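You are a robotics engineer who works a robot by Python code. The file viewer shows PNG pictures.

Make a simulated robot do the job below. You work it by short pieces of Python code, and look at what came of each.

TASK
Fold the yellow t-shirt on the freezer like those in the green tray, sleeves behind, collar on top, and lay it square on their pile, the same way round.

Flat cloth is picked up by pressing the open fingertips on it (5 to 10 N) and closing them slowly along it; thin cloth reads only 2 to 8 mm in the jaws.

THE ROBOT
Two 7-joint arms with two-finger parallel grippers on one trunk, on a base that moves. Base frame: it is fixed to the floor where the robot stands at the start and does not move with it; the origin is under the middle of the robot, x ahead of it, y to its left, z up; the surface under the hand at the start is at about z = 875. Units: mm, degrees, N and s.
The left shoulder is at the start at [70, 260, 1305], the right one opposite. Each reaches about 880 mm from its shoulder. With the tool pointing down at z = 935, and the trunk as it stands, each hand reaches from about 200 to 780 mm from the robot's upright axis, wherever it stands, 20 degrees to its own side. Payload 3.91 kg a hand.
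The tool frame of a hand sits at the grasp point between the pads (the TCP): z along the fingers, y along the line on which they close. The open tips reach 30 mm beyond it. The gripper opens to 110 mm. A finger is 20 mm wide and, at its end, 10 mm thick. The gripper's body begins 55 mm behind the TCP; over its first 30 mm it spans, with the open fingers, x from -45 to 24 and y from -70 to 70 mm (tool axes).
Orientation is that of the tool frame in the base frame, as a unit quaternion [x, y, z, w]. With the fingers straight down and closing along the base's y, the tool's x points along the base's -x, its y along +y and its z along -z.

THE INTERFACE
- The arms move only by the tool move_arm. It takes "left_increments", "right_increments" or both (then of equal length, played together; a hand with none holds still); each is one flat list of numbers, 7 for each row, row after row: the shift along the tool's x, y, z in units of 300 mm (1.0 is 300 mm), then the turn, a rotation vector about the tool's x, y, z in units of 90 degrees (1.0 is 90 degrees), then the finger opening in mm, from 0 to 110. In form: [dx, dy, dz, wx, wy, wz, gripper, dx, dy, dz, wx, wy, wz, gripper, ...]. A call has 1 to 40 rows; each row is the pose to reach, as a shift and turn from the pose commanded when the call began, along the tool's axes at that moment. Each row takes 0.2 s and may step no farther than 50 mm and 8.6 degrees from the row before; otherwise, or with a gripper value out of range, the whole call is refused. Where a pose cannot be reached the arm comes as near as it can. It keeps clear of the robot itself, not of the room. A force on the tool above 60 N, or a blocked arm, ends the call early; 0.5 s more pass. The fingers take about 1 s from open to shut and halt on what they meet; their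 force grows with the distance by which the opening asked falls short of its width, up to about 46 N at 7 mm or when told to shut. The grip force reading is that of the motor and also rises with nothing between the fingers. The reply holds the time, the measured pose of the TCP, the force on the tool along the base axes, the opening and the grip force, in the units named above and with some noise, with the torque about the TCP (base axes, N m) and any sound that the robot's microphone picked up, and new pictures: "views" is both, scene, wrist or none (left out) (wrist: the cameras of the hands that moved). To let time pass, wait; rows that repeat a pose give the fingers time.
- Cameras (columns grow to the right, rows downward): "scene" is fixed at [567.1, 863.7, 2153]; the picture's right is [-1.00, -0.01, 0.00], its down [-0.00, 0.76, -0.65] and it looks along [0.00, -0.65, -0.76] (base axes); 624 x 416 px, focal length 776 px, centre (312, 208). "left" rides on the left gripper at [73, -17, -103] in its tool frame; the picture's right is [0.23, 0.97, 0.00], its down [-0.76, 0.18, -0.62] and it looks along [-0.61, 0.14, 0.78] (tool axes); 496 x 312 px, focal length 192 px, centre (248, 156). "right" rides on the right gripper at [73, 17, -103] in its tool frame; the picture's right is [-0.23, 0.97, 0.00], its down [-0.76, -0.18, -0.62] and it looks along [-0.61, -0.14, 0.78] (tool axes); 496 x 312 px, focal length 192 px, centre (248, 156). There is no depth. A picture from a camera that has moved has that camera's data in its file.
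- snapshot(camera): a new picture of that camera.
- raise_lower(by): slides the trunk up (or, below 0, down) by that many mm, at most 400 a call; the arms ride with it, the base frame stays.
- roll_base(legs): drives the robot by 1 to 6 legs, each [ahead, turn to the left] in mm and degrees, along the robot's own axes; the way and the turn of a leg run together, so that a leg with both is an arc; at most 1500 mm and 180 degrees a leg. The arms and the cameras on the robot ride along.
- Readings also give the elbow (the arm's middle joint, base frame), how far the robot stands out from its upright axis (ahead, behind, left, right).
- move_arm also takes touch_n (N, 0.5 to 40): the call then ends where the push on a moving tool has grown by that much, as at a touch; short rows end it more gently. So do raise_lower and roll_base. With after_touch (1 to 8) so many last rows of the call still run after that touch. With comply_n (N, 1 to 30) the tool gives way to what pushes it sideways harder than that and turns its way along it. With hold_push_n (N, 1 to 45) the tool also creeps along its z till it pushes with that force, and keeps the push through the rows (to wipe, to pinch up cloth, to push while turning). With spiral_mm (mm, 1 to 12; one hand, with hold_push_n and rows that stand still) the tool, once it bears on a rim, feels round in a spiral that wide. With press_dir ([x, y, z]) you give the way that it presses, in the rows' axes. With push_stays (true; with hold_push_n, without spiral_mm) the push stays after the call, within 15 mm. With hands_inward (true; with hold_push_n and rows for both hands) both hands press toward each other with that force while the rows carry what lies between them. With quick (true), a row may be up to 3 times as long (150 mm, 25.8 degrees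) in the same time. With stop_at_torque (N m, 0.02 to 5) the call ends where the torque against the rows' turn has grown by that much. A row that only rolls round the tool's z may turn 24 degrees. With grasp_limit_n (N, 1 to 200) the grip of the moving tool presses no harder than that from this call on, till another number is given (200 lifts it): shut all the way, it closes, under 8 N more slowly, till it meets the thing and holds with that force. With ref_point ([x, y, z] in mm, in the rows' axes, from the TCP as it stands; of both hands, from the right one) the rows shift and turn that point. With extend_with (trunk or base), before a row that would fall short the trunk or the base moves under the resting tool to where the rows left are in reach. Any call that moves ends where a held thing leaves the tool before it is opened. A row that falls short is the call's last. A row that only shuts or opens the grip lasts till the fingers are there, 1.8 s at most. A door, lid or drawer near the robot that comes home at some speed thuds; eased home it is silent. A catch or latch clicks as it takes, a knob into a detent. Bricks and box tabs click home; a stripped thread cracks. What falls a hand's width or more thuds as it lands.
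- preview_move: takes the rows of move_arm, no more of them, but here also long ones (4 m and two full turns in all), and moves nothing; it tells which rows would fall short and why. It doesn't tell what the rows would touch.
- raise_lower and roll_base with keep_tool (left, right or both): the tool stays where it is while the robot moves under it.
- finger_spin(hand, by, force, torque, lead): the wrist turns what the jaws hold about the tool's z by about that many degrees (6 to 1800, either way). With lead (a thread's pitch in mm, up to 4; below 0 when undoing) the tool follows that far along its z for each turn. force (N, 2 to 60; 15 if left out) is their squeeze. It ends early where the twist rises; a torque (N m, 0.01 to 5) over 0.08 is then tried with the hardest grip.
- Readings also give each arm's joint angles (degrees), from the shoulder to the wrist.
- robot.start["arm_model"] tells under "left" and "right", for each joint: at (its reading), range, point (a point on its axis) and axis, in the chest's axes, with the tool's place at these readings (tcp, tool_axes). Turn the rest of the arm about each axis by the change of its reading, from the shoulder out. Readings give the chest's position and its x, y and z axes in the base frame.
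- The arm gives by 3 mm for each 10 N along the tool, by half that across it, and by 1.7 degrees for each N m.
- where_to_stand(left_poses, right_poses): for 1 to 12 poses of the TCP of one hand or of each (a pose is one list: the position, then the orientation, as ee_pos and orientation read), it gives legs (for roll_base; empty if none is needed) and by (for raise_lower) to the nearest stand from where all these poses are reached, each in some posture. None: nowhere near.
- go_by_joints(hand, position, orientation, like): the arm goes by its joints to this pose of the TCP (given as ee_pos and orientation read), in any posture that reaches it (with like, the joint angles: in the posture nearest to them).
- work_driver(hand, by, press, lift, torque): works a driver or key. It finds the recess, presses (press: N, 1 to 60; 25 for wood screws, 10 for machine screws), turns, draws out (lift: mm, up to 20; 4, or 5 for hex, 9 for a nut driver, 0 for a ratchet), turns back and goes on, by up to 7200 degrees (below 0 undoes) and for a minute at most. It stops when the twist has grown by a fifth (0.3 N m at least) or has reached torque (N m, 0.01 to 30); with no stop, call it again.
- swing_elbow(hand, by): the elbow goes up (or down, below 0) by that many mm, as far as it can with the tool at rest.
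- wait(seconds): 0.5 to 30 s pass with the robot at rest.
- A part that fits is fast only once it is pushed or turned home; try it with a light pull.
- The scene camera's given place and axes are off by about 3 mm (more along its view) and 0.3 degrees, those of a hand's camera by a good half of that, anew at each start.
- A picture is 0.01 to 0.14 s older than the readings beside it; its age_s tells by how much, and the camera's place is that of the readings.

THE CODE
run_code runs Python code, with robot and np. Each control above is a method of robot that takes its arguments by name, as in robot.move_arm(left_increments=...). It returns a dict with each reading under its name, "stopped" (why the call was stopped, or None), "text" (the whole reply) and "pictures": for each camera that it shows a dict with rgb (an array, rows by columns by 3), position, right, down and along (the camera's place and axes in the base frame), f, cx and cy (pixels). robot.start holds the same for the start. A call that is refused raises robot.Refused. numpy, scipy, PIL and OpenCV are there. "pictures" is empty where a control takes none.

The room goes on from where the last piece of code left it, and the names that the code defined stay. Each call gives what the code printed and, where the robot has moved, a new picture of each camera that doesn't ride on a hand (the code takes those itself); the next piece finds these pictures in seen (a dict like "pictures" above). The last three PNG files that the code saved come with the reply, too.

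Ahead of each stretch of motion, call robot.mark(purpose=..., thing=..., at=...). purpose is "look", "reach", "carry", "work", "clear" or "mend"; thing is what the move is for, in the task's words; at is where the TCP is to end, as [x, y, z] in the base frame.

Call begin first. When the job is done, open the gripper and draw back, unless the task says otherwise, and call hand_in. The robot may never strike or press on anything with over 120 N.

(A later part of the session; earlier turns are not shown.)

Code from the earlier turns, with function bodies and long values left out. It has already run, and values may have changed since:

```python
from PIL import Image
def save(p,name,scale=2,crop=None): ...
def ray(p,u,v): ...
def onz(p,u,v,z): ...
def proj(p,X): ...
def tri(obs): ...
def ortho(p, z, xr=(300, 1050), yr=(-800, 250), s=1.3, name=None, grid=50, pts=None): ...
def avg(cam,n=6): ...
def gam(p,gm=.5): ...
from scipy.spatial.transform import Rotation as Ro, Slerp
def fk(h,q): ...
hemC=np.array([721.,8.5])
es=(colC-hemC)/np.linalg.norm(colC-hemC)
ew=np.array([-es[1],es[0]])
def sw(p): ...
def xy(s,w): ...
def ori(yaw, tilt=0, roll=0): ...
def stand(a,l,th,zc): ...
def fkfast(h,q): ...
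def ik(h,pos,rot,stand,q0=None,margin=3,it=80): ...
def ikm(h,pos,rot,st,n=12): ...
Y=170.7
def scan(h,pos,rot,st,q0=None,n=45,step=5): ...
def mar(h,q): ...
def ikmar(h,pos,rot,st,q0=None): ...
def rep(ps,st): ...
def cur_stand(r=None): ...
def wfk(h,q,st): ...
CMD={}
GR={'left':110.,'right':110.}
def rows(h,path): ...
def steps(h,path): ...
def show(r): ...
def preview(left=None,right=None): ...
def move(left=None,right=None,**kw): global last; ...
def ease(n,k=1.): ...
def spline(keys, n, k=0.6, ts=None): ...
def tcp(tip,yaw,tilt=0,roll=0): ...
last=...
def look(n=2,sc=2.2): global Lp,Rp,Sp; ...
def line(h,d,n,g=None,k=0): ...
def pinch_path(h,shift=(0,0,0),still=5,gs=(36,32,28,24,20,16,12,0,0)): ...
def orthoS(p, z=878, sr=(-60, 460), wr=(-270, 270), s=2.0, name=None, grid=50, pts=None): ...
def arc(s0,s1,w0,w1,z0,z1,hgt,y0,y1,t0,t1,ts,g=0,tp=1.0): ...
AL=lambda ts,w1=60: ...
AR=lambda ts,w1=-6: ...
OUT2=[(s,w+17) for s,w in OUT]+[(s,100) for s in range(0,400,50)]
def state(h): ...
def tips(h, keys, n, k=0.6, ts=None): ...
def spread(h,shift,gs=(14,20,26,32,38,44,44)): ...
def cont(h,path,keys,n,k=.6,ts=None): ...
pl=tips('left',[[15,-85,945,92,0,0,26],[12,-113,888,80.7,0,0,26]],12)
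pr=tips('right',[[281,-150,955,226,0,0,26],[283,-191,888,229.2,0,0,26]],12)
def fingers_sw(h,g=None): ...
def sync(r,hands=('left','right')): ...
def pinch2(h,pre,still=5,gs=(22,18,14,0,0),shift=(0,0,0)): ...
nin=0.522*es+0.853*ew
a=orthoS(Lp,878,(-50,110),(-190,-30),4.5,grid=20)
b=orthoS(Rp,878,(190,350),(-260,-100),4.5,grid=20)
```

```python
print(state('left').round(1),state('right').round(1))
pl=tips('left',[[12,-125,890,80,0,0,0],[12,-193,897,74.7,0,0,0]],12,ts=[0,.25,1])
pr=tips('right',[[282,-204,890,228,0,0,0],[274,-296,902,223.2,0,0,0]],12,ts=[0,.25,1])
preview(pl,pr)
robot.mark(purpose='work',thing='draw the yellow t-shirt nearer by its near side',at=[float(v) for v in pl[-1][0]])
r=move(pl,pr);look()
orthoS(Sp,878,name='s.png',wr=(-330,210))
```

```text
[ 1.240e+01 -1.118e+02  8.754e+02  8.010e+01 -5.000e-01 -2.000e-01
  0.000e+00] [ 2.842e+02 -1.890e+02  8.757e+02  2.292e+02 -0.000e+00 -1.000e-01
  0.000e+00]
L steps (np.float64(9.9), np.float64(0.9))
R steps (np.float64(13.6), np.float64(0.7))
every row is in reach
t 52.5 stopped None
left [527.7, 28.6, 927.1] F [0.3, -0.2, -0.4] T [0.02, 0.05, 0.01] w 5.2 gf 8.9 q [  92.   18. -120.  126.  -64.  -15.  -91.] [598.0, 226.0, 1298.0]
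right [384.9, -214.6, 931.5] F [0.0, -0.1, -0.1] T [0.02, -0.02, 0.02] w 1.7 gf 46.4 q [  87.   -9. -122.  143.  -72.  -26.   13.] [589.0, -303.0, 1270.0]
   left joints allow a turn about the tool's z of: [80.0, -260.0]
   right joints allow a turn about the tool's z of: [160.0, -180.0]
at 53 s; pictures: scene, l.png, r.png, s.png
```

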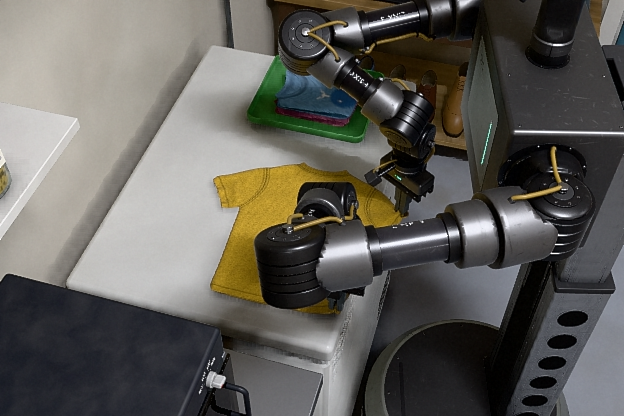

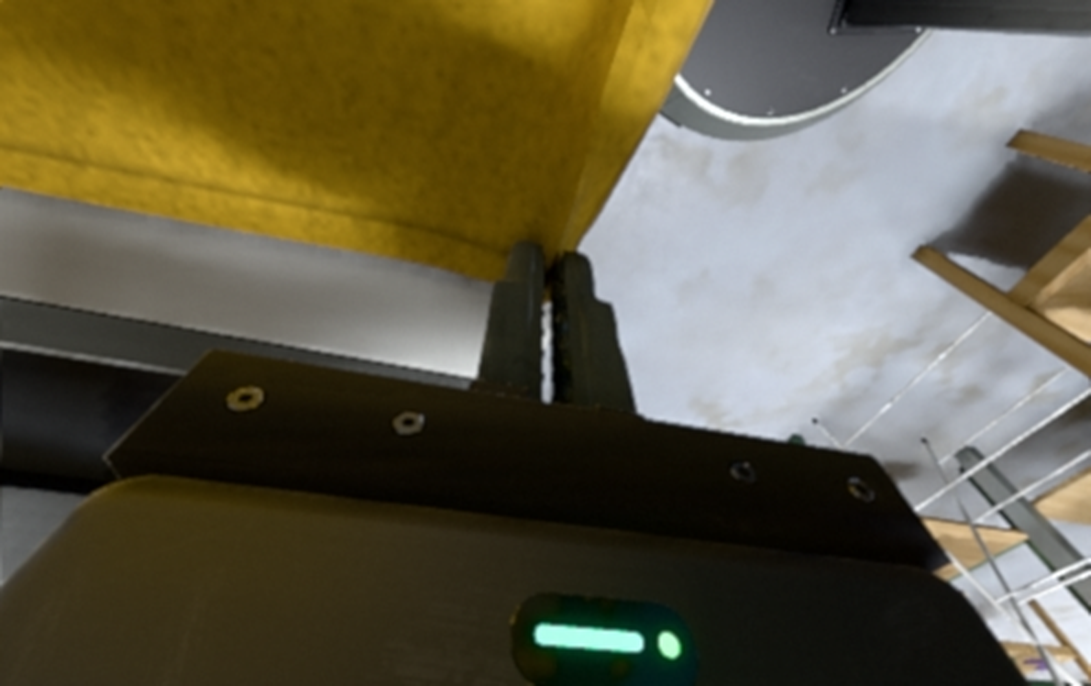

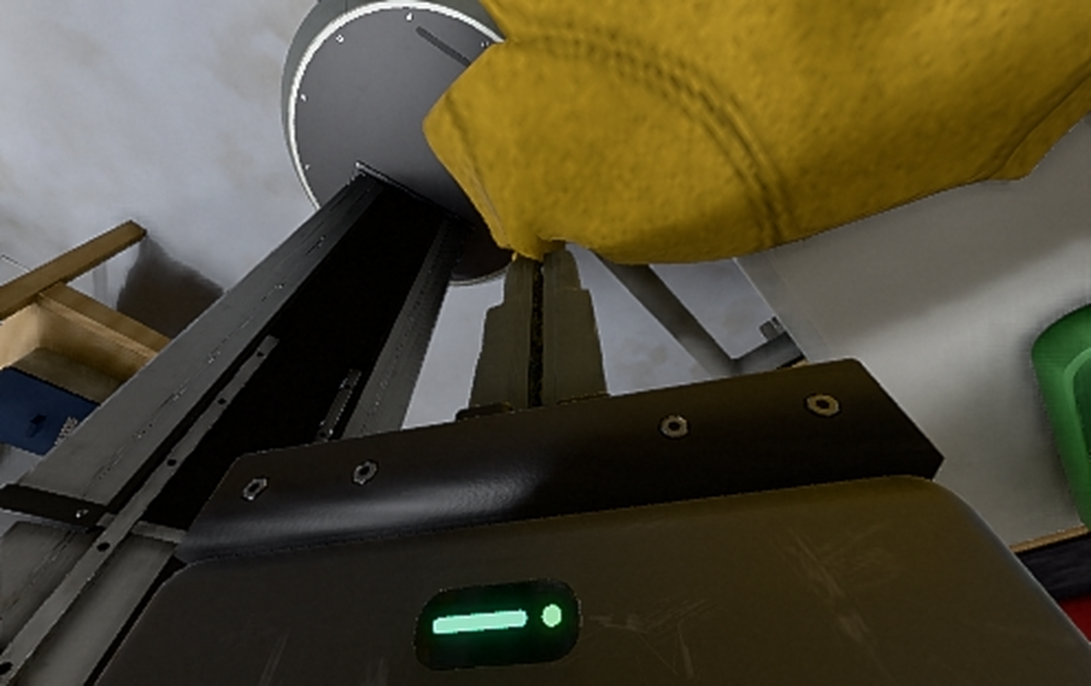

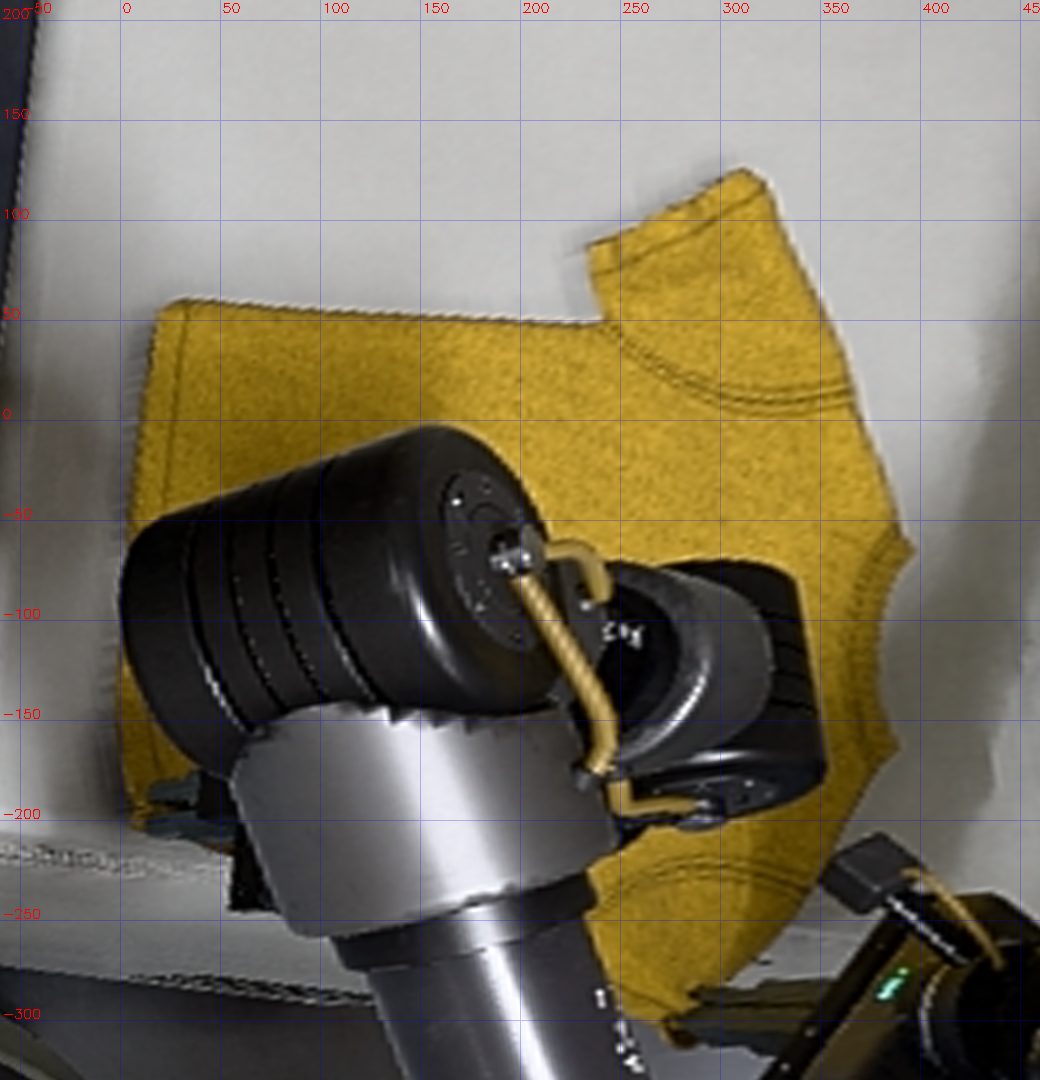

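```python
def reframe(s,w,ang):
    global hemC,es,ew,HD
    hemC=xy(s,w);a=np.radians(ang);es,ew=np.cos(a)*es+np.sin(a)*ew,-np.sin(a)*es+np.cos(a)*ew
    HD=np.degrees(np.arctan2(ew[1],ew[0]));print('frame',hemC.round(1),round(HD,1))
reframe(4,-82,-4.8)
np.set_printoptions(suppress=True,linewidth=160)
print(state('left').round(1),state('right').round(1))
def nearfold(rl,rr,n=20):
    pl=tips('left',[[17,-98,906,HD+90,0,rl*.25,0],[17,-78,909,HD+90,0,rl*.55,0],[17,-60,902,HD+90,0,rl*.85,0],[17,-51,893,HD+90,0,rl,0]],n,.5)
    pr=tips('right',[[288,-150,945,HD+250,0,-rr*.2,0],[289,-75,965,HD+270,0,-rr*.5,0],[289,-10,940,HD+288,0,-rr*.85,0],[289,22,900,HD+298,0,-rr,0]],n,.5)
    return pl,pr
for a in [40,30,20]: preview(*nearfold(a,a))
```

```text
frame [639.4  17.8] -14.1
[  17.3 -109.9  897.    74.7   -0.     0.     0. ] [ 287.  -190.7  902.   223.2   -0.     0.     0. ]
L steps (np.float64(7.1), np.float64(3.3))
R steps (np.float64(22.9), np.float64(6.3))
every row is in reach
L steps (np.float64(6.7), np.float64(2.5))
R steps (np.float64(22.6), np.float64(5.9))
every row is in reach
L steps (np.float64(6.3), np.float64(1.7))
R steps (np.float64(22.2), np.float64(5.7))
every row is in reach
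at 53 s; pictures: scene
```

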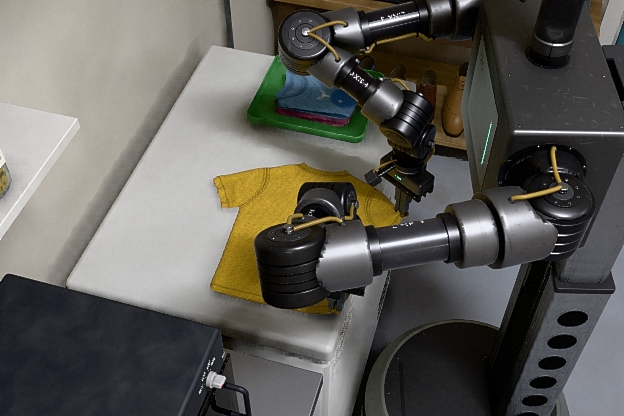

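```python
rl=rr=42
pl=tips('left',[[17,-99,905,HD+90,0,rl*.25,0],[17,-80,908,HD+90,0,rl*.55,0],[17,-64,902,HD+90,0,rl*.85,0],[17,-56,894,HD+90,0,rl,0]],20,.5)
pr=tips('right',[[288,-150,942,HD+250,0,-rr*.2,0],[289,-78,960,HD+270,0,-rr*.5,0],[289,-18,937,HD+288,0,-rr*.85,0],[289,12,903,HD+298,0,-rr,0]],20,.5)
preview(pl,pr)
robot.mark(purpose='work',thing='fold the near side and sleeve of the yellow t-shirt over',at=[float(v) for v in pr[-1][0]])
r=move(pl,pr);look()
FL=[(s,w) for s in range(0,400,50) for w in (-82,82)]
orthoS(Sp,882,name='s.png',wr=(-160,260),pts=FL)
```

```text
L steps (np.float64(6.9), np.float64(3.5))
R steps (np.float64(22.0), np.float64(6.5))
every row is in reach
t 56.9 stopped None
left [600.0, 10.2, 915.6] F [-0.2, 0.0, -0.3] T [0.0, 0.0, -0.01] w 4.9 gf 6.8 q [  88.   -5. -137.   63.  -76.   52. -135.] [601.0, 81.0, 1267.0]
right [601.2, -260.4, 925.0] F [-0.3, -1.0, 0.0] T [0.08, -0.06, -0.11] w 1.7 gf 45.5 q [  90.   -6. -141.   65.  -72.   55. -134.] [593.0, -323.0, 1282.0]
   left joints allow a turn about the tool's z of: [50.0, -310.0]
   right joints allow a turn about the tool's z of: [310.0, -40.0]
at 57 s; pictures: scene, l.png, r.png, s.png
```

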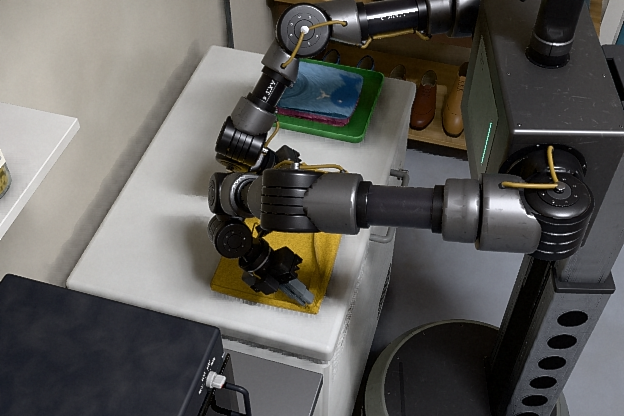

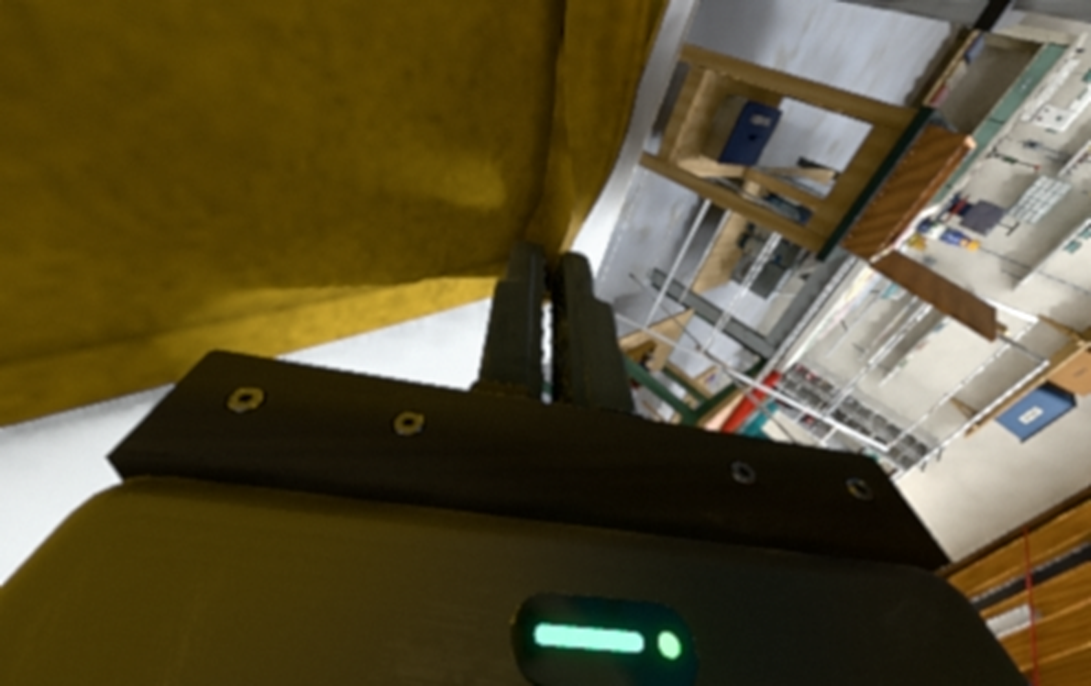

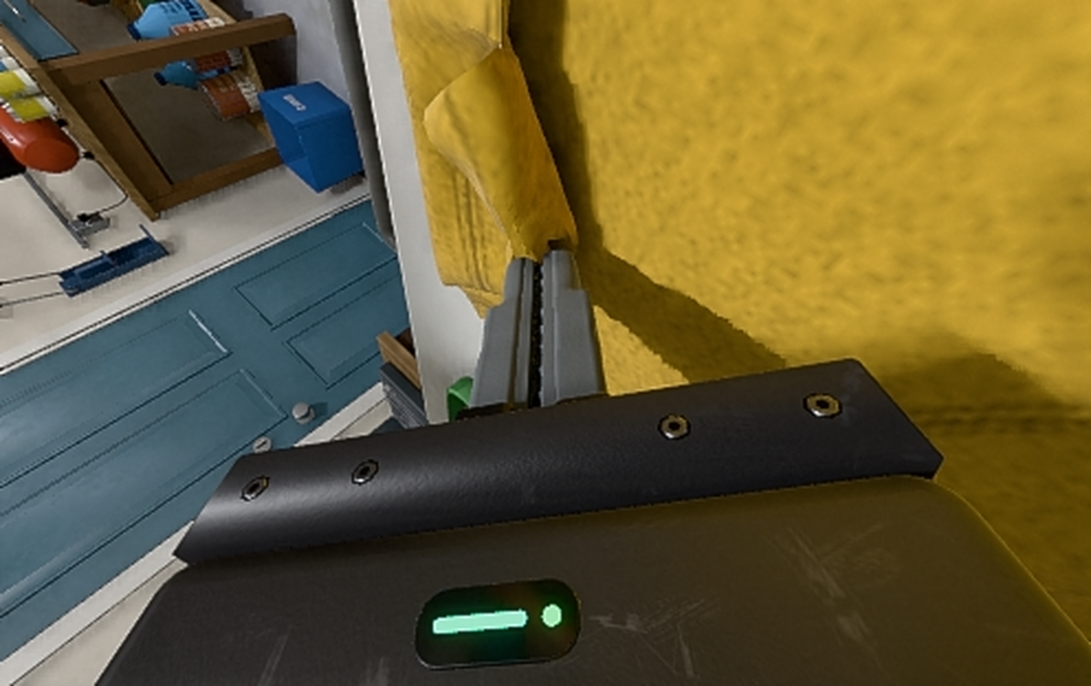

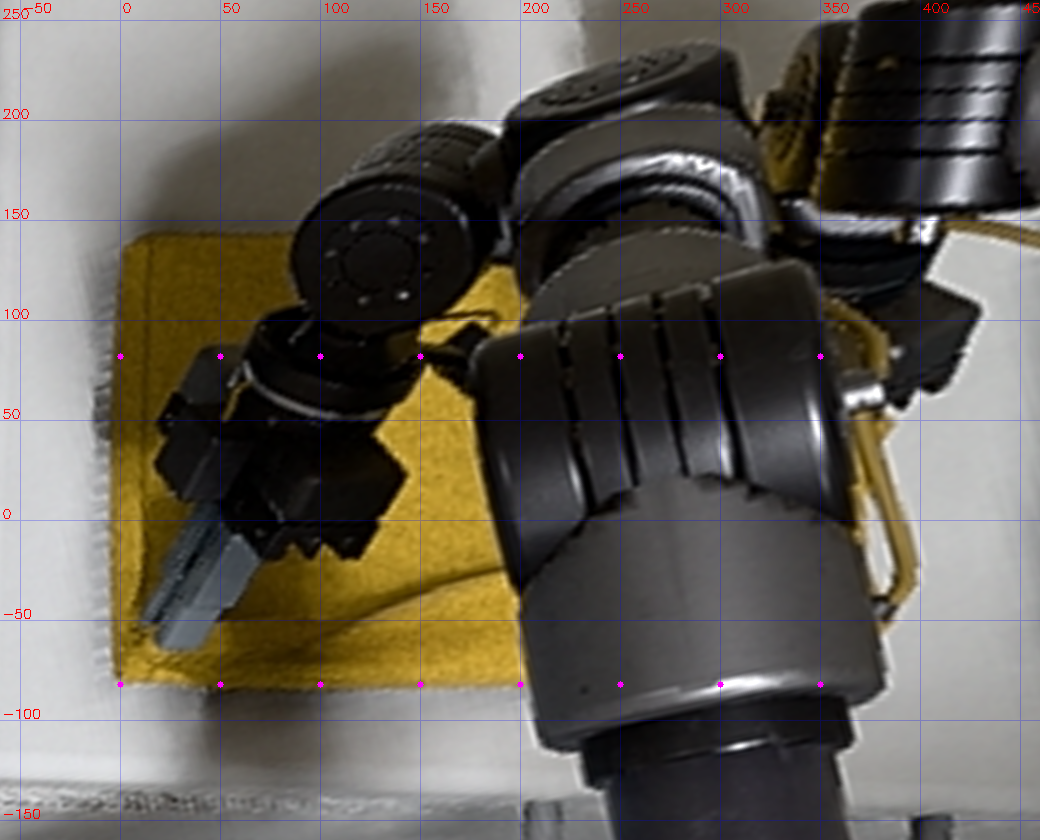

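```python
Sp=avg('scene',6);Lp=avg('left',6);Rp=avg('right',4)
save(gam(Sp,.8),'s.png',11,(265,225,355,325))
save(gam(Lp,.6),'l.png',6,(160,0,330,170))
save(Rp,'r.png',6,(150,0,320,190))
```

```text
at 57 s; pictures: s.png, l.png, r.png
```

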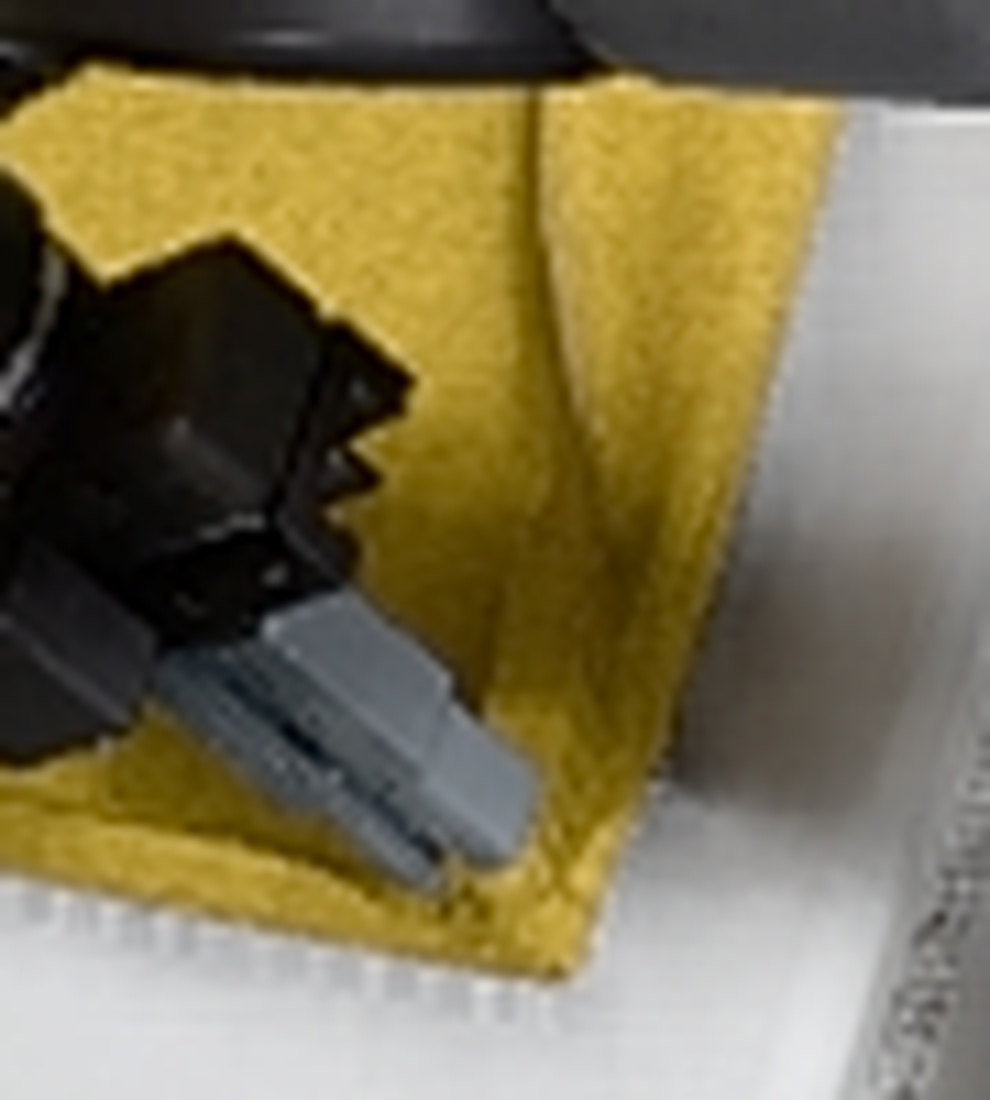

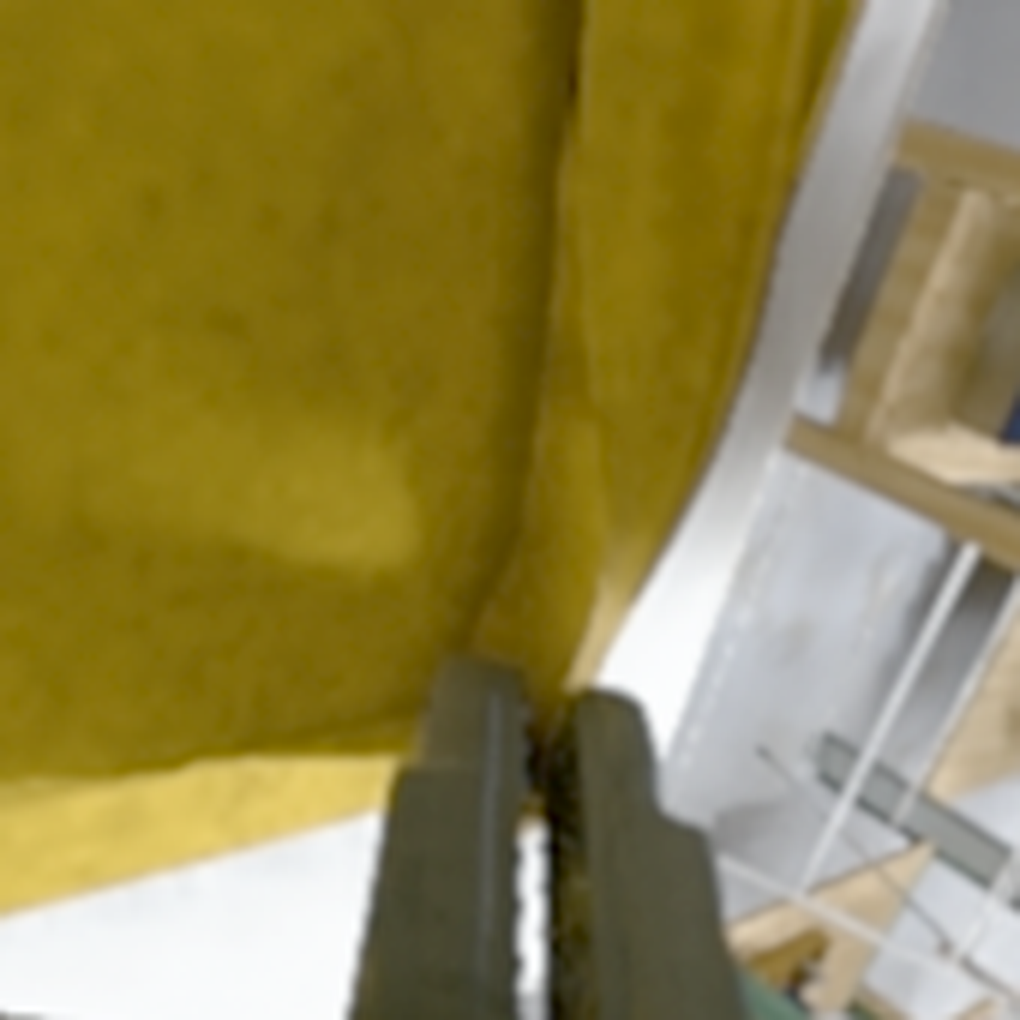

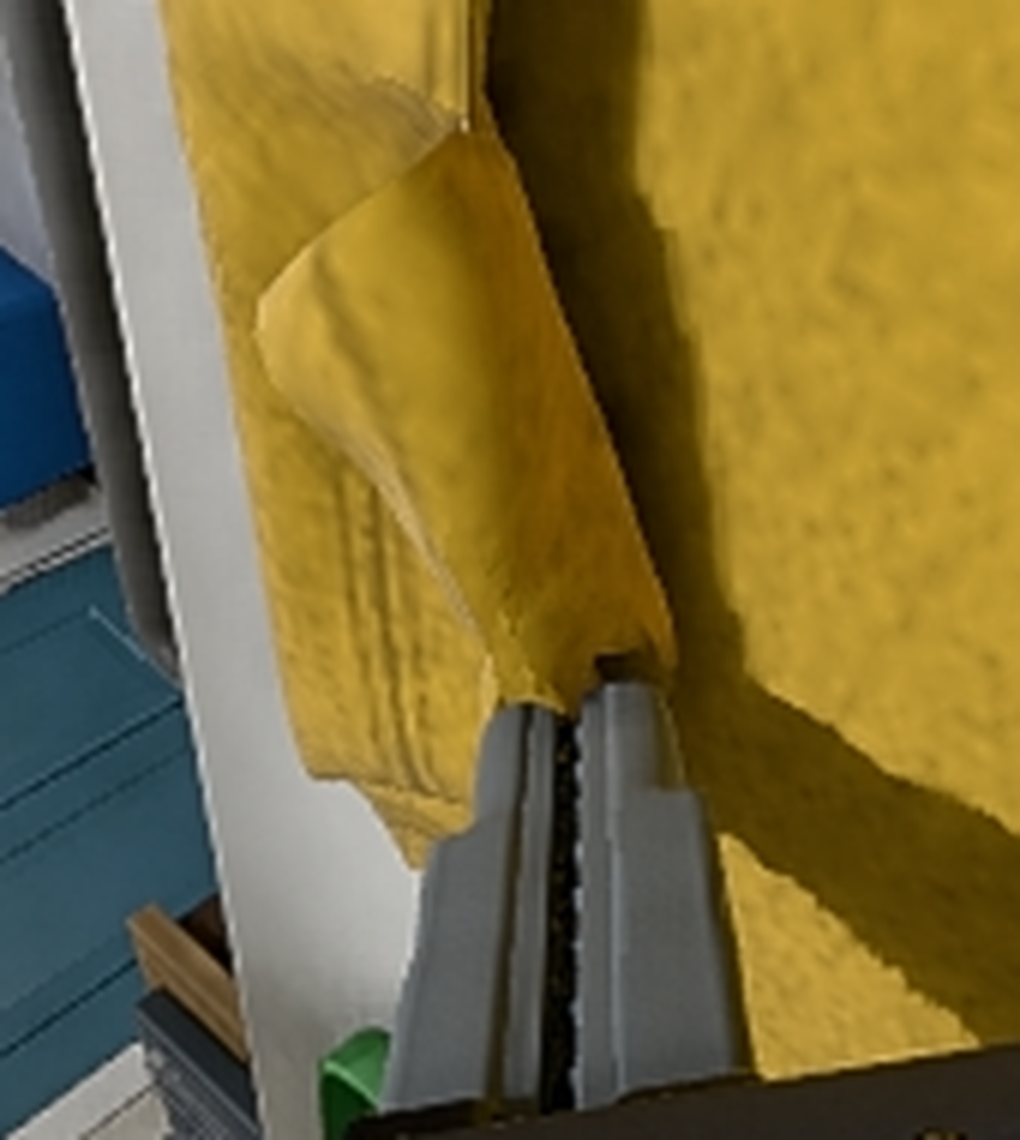

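```python
for z in (880,885,890):
    print(z,'shoulder',sw(onz(Rp,150+305/6,775/6,z)),'fold',sw(onz(Rp,150+240/6,400/6,z)),sw(onz(Rp,150+163/6,5/6,z)),'collar tip',sw(onz(Rp,150+415/6,868/6,z)))
for z in (895,905,915,925): print(z,'pit',sw(onz(Rp,150+468/6,130/6,z)),'low corner',sw(onz(Rp,150+258/6,305/6,z)))
print(sw(Rp['position']),Rp['position'][2])
```

```text
880 shoulder [388.7 -76. ] fold [298.3 -84.1] [244.9 -90.9] collar tip [388.7 -39.6]
885 shoulder [379.  -69.5] fold [292.7 -77.2] [241.8 -83.6] collar tip [379.1 -34.7]
890 shoulder [369.4 -62.9] fold [287.2 -70.3] [238.7 -76.4] collar tip [369.5 -29.8]
895 pit [230.1 -20.6] low corner [264.6 -57. ]
905 pit [224.4 -11.3] low corner [255.3 -43.8]
915 pit [218.8  -1.9] low corner [246.1 -30.6]
925 pit [213.1   7.4] low corner [236.8 -17.4]
[176.2  68.4] 990.2
at 57 s; pictures: none, as the robot has not moved
```

```python
pl=tips('left',[[17,-52,896,HD+90,0,42,16],[17,-47,898,HD+90,0,40,26]],4,0)
pr=tips('right',[[288,15,903,HD+298,0,-42,16],[286,20,903,HD+298,0,-40,26]],4,0)
pl=[(p,ro,g) for (p,ro,_),g in zip(pl,(13,18,22,26))];pr=[(p,ro,g) for (p,ro,_),g in zip(pr,(13,18,22,26))]
robot.mark(purpose='clear',thing='near side of the yellow t-shirt',at=[float(v) for v in pr[-1][0]])
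r=move(pl,pr)
Sp=avg('scene',4);Lp=avg('left',4);Rp=avg('right',3)
save(gam(Sp,.8),'s.png',11,(265,225,355,325))
save(gam(Lp,.6),'l.png',5,(160,0,330,170))
save(Rp,'r.png',5,(150,0,320,190))
```

```text
t 58.3 stopped None
left [608.9, 8.1, 920.3] F [0.0, 0.3, -0.3] T [-0.03, 0.03, 0.02] w 25.5 gf 0.0 q [  89.   -4. -136.   63.  -75.   51. -134.] [602.0, 84.0, 1273.0]
right [608.3, -260.0, 925.5] F [-0.1, -1.1, -0.1] T [0.11, 0.0, -0.1] w 26.4 gf 0.0 q [  91.   -6. -140.   65.  -71.   54. -134.] [594.0, -327.0, 1285.0]
   left joints allow a turn about the tool's z of: [50.0, -310.0]
   right joints allow a turn about the tool's z of: [310.0, -40.0]
at 59 s; pictures: scene, s.png, l.png, r.png
```

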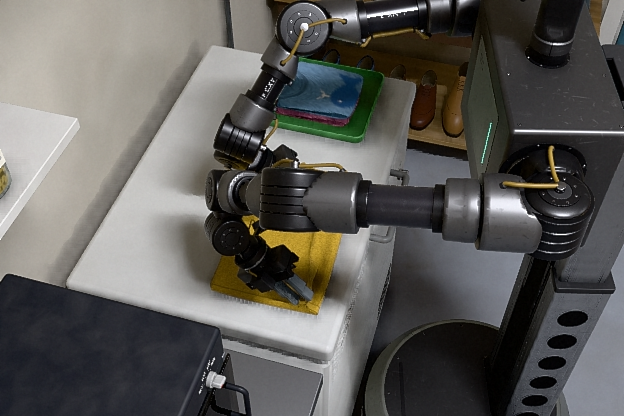

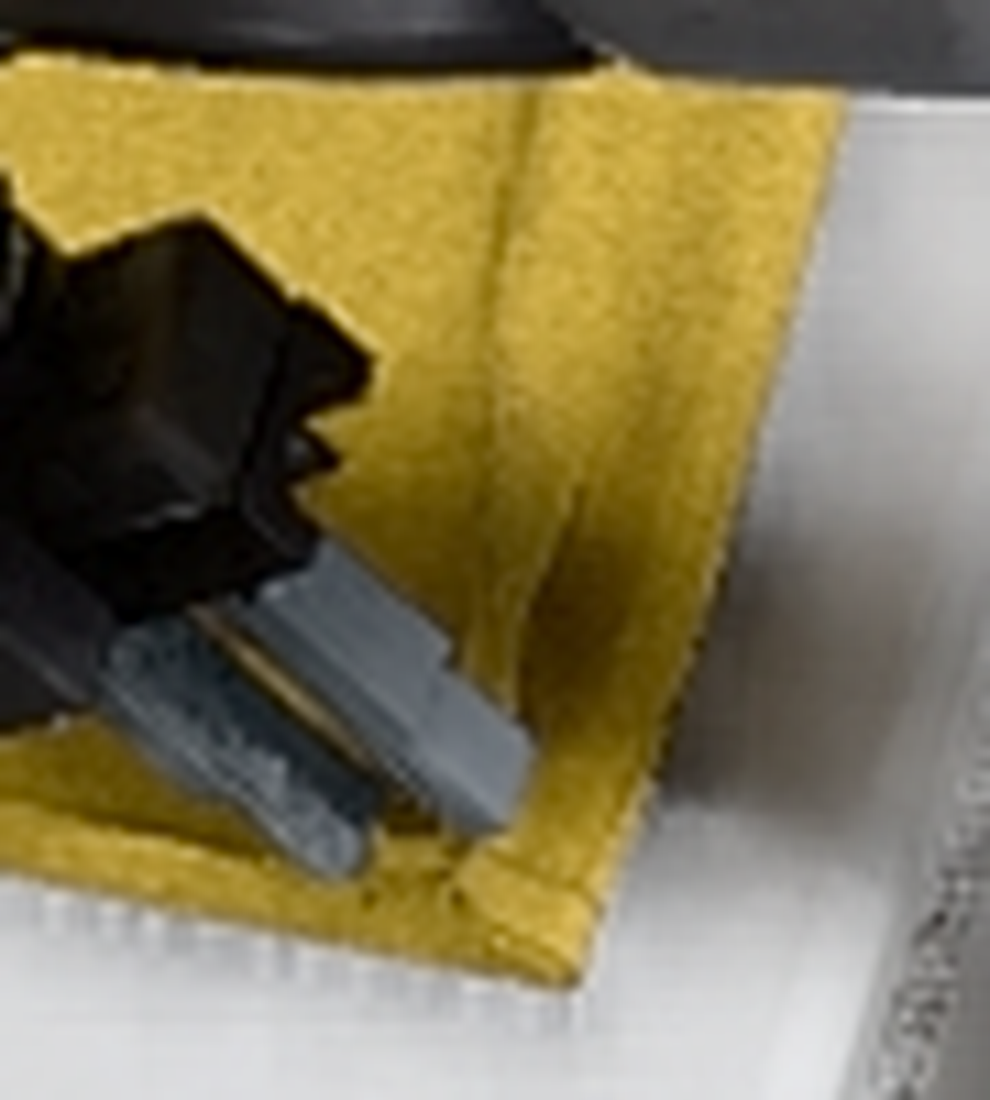

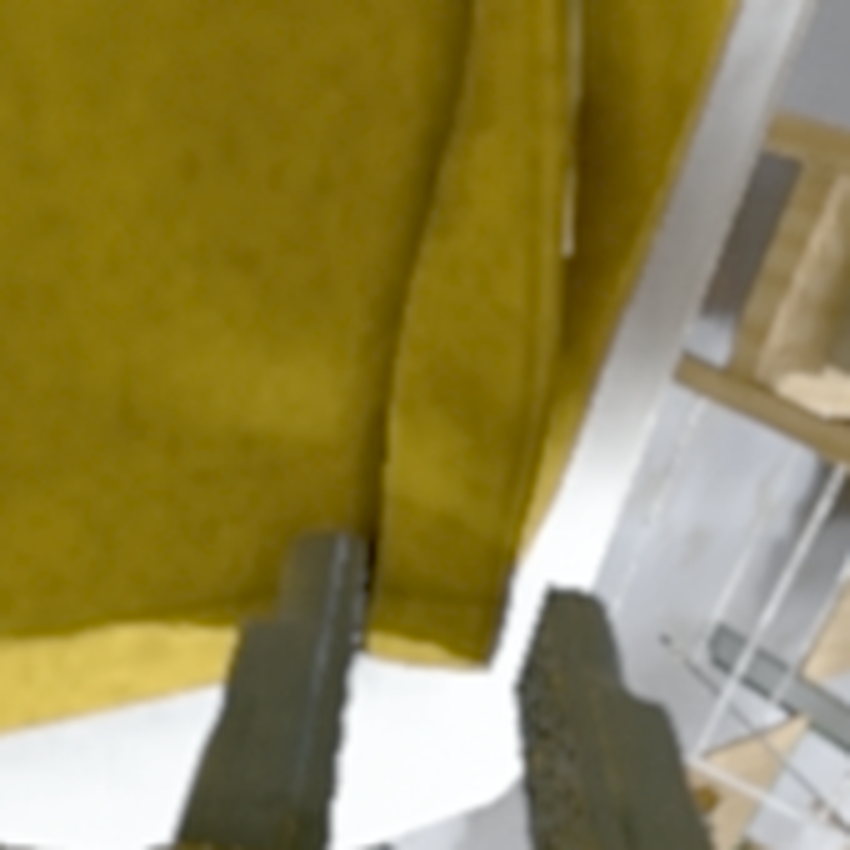

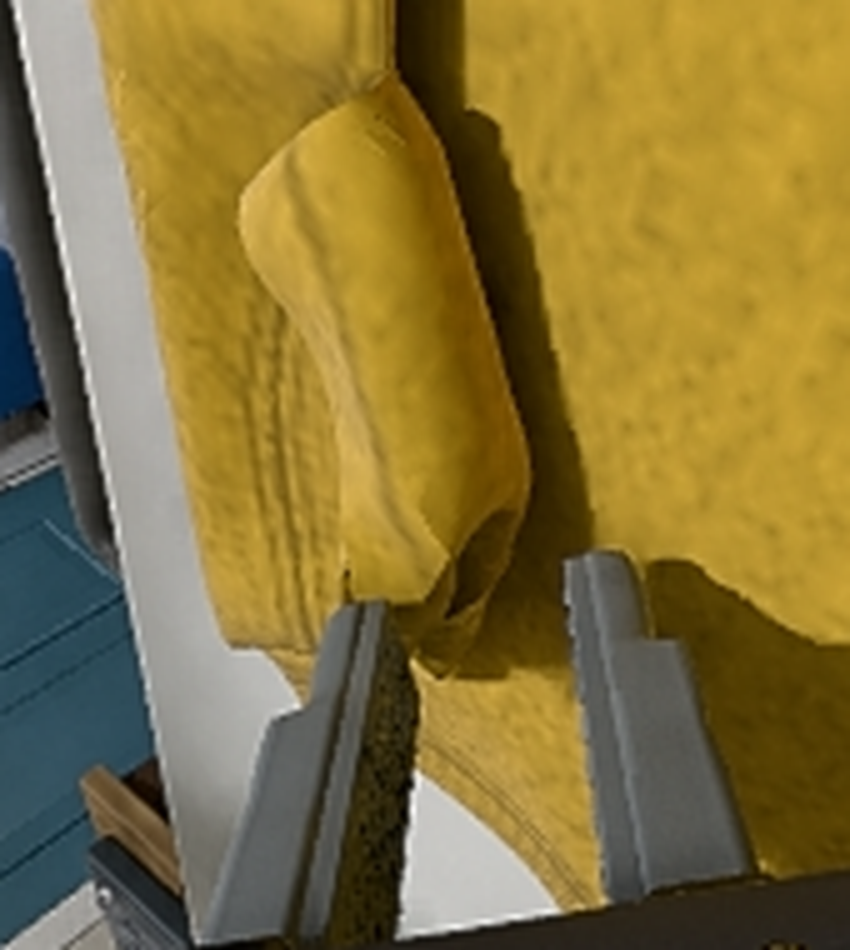

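```python
pl=tips('left',[[22,-50,900,HD+90,0,22,28],[28,-50,893,HD+90,0,5,28],[30,-25,891,HD+90,0,3,28],[30,8,891,HD+90,0,2,28],[22,50,960,HD+90,0,0,26]],26,.3,ts=[0,.2,.38,.55,.72,1])
pr=tips('right',[[266,-2,912,HD+292,0,-20,70],[260,-7,892,HD+290,0,-3,80],[250,22,891,HD+290,0,-3,66],[241,56,890,HD+292,0,-3,44],[255,100,960,HD+297,0,0,30]],26,.3,ts=[0,.2,.38,.55,.72,1])
preview(pl,pr)
robot.mark(purpose='work',thing='smooth the near flap and sleeve of the yellow t-shirt',at=[float(v) for v in pr[-1][0]])
r=move(pl,pr);look()
orthoS(Sp,882,name='s.png',wr=(-160,260),pts=FL)
```

```text
L steps (np.float64(12.1), np.float64(4.9))
R steps (np.float64(12.5), np.float64(5.2))
every row is in reach
t 64.7 stopped None
left [683.2, -14.9, 988.5] F [0.2, -0.2, 0.0] T [0.02, 0.03, 0.01] w 25.5 gf 0.1 q [ 100.   12. -118.   94.  -63.    8. -111.] [602.0, 184.0, 1356.0]
right [674.8, -254.6, 989.0] F [0.0, 0.0, 0.1] T [0.0, -0.01, 0.0] w 30.2 gf 0.1 q [ 101.   13. -121.   96.  -61.    8. -112.] [588.0, -446.0, 1364.0]
   left joints allow a turn about the tool's z of: [70.0, -290.0]
   right joints allow a turn about the tool's z of: [290.0, -70.0]
at 65 s; pictures: scene, l.png, r.png, s.png
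```

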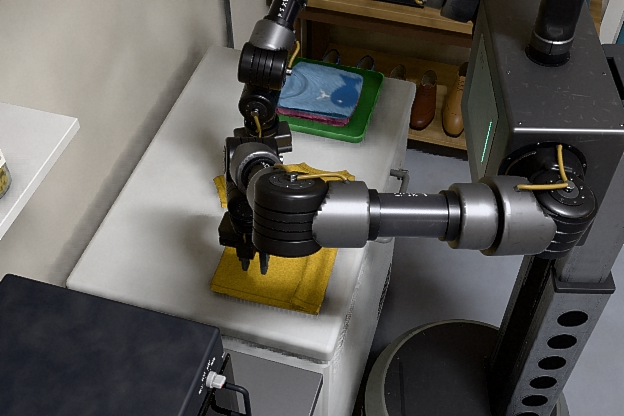

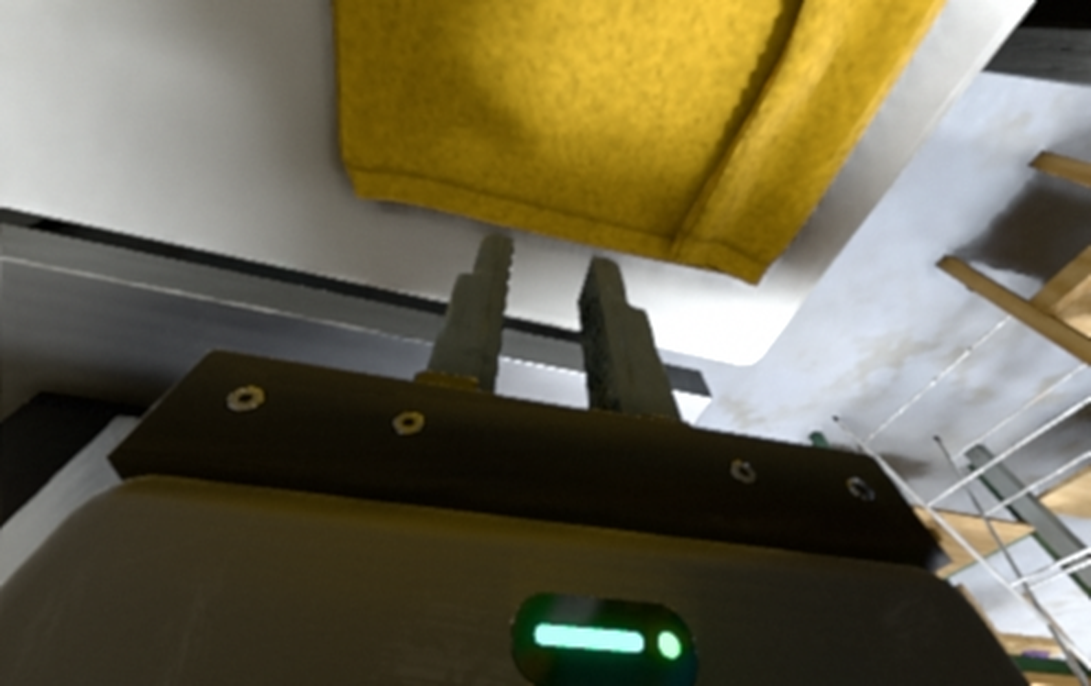

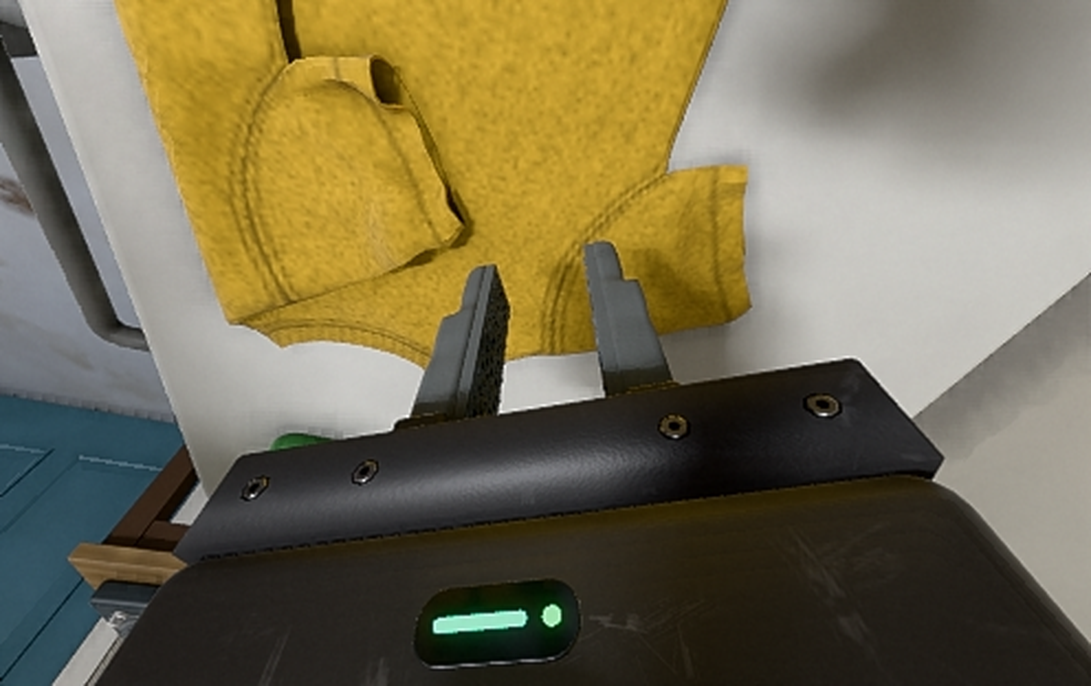

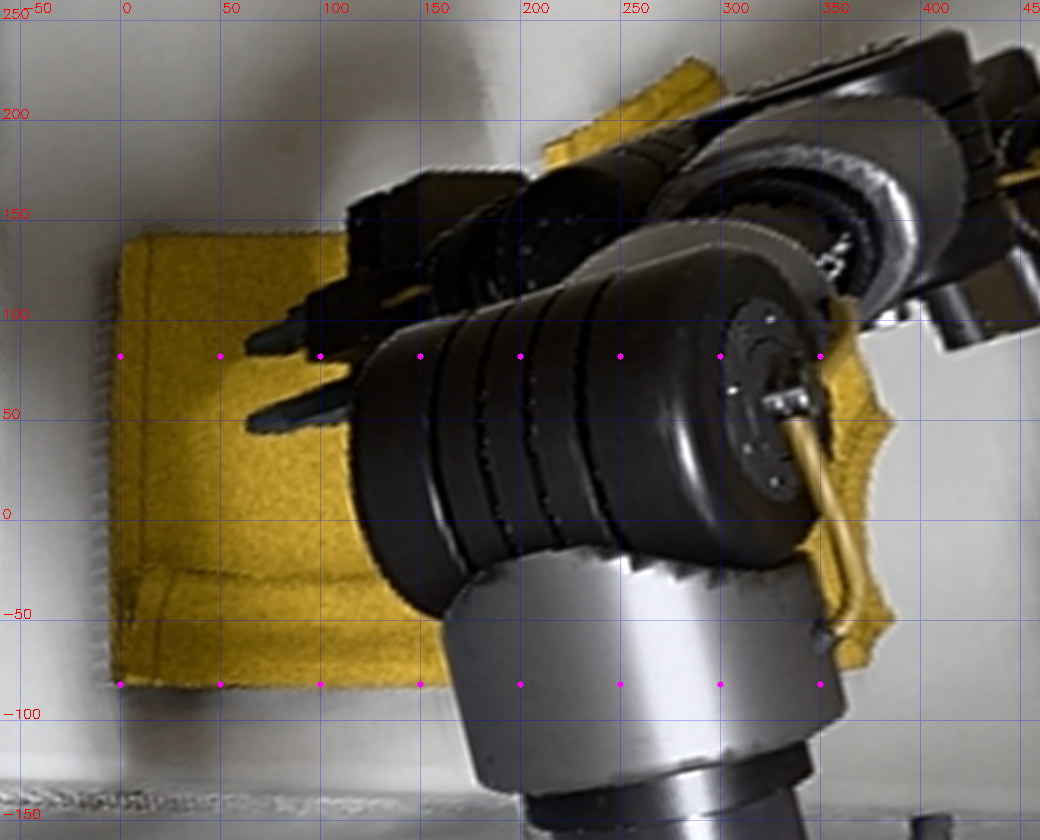

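```python
orthoS(Lp,879,name='o2.png',wr=(-120,260),pts=FL,s=2.4);orthoS(Rp,879,name='o3.png',wr=(-120,260),pts=FL,s=2.4)
```

```text
at 65 s; pictures: o2.png, o3.png
```

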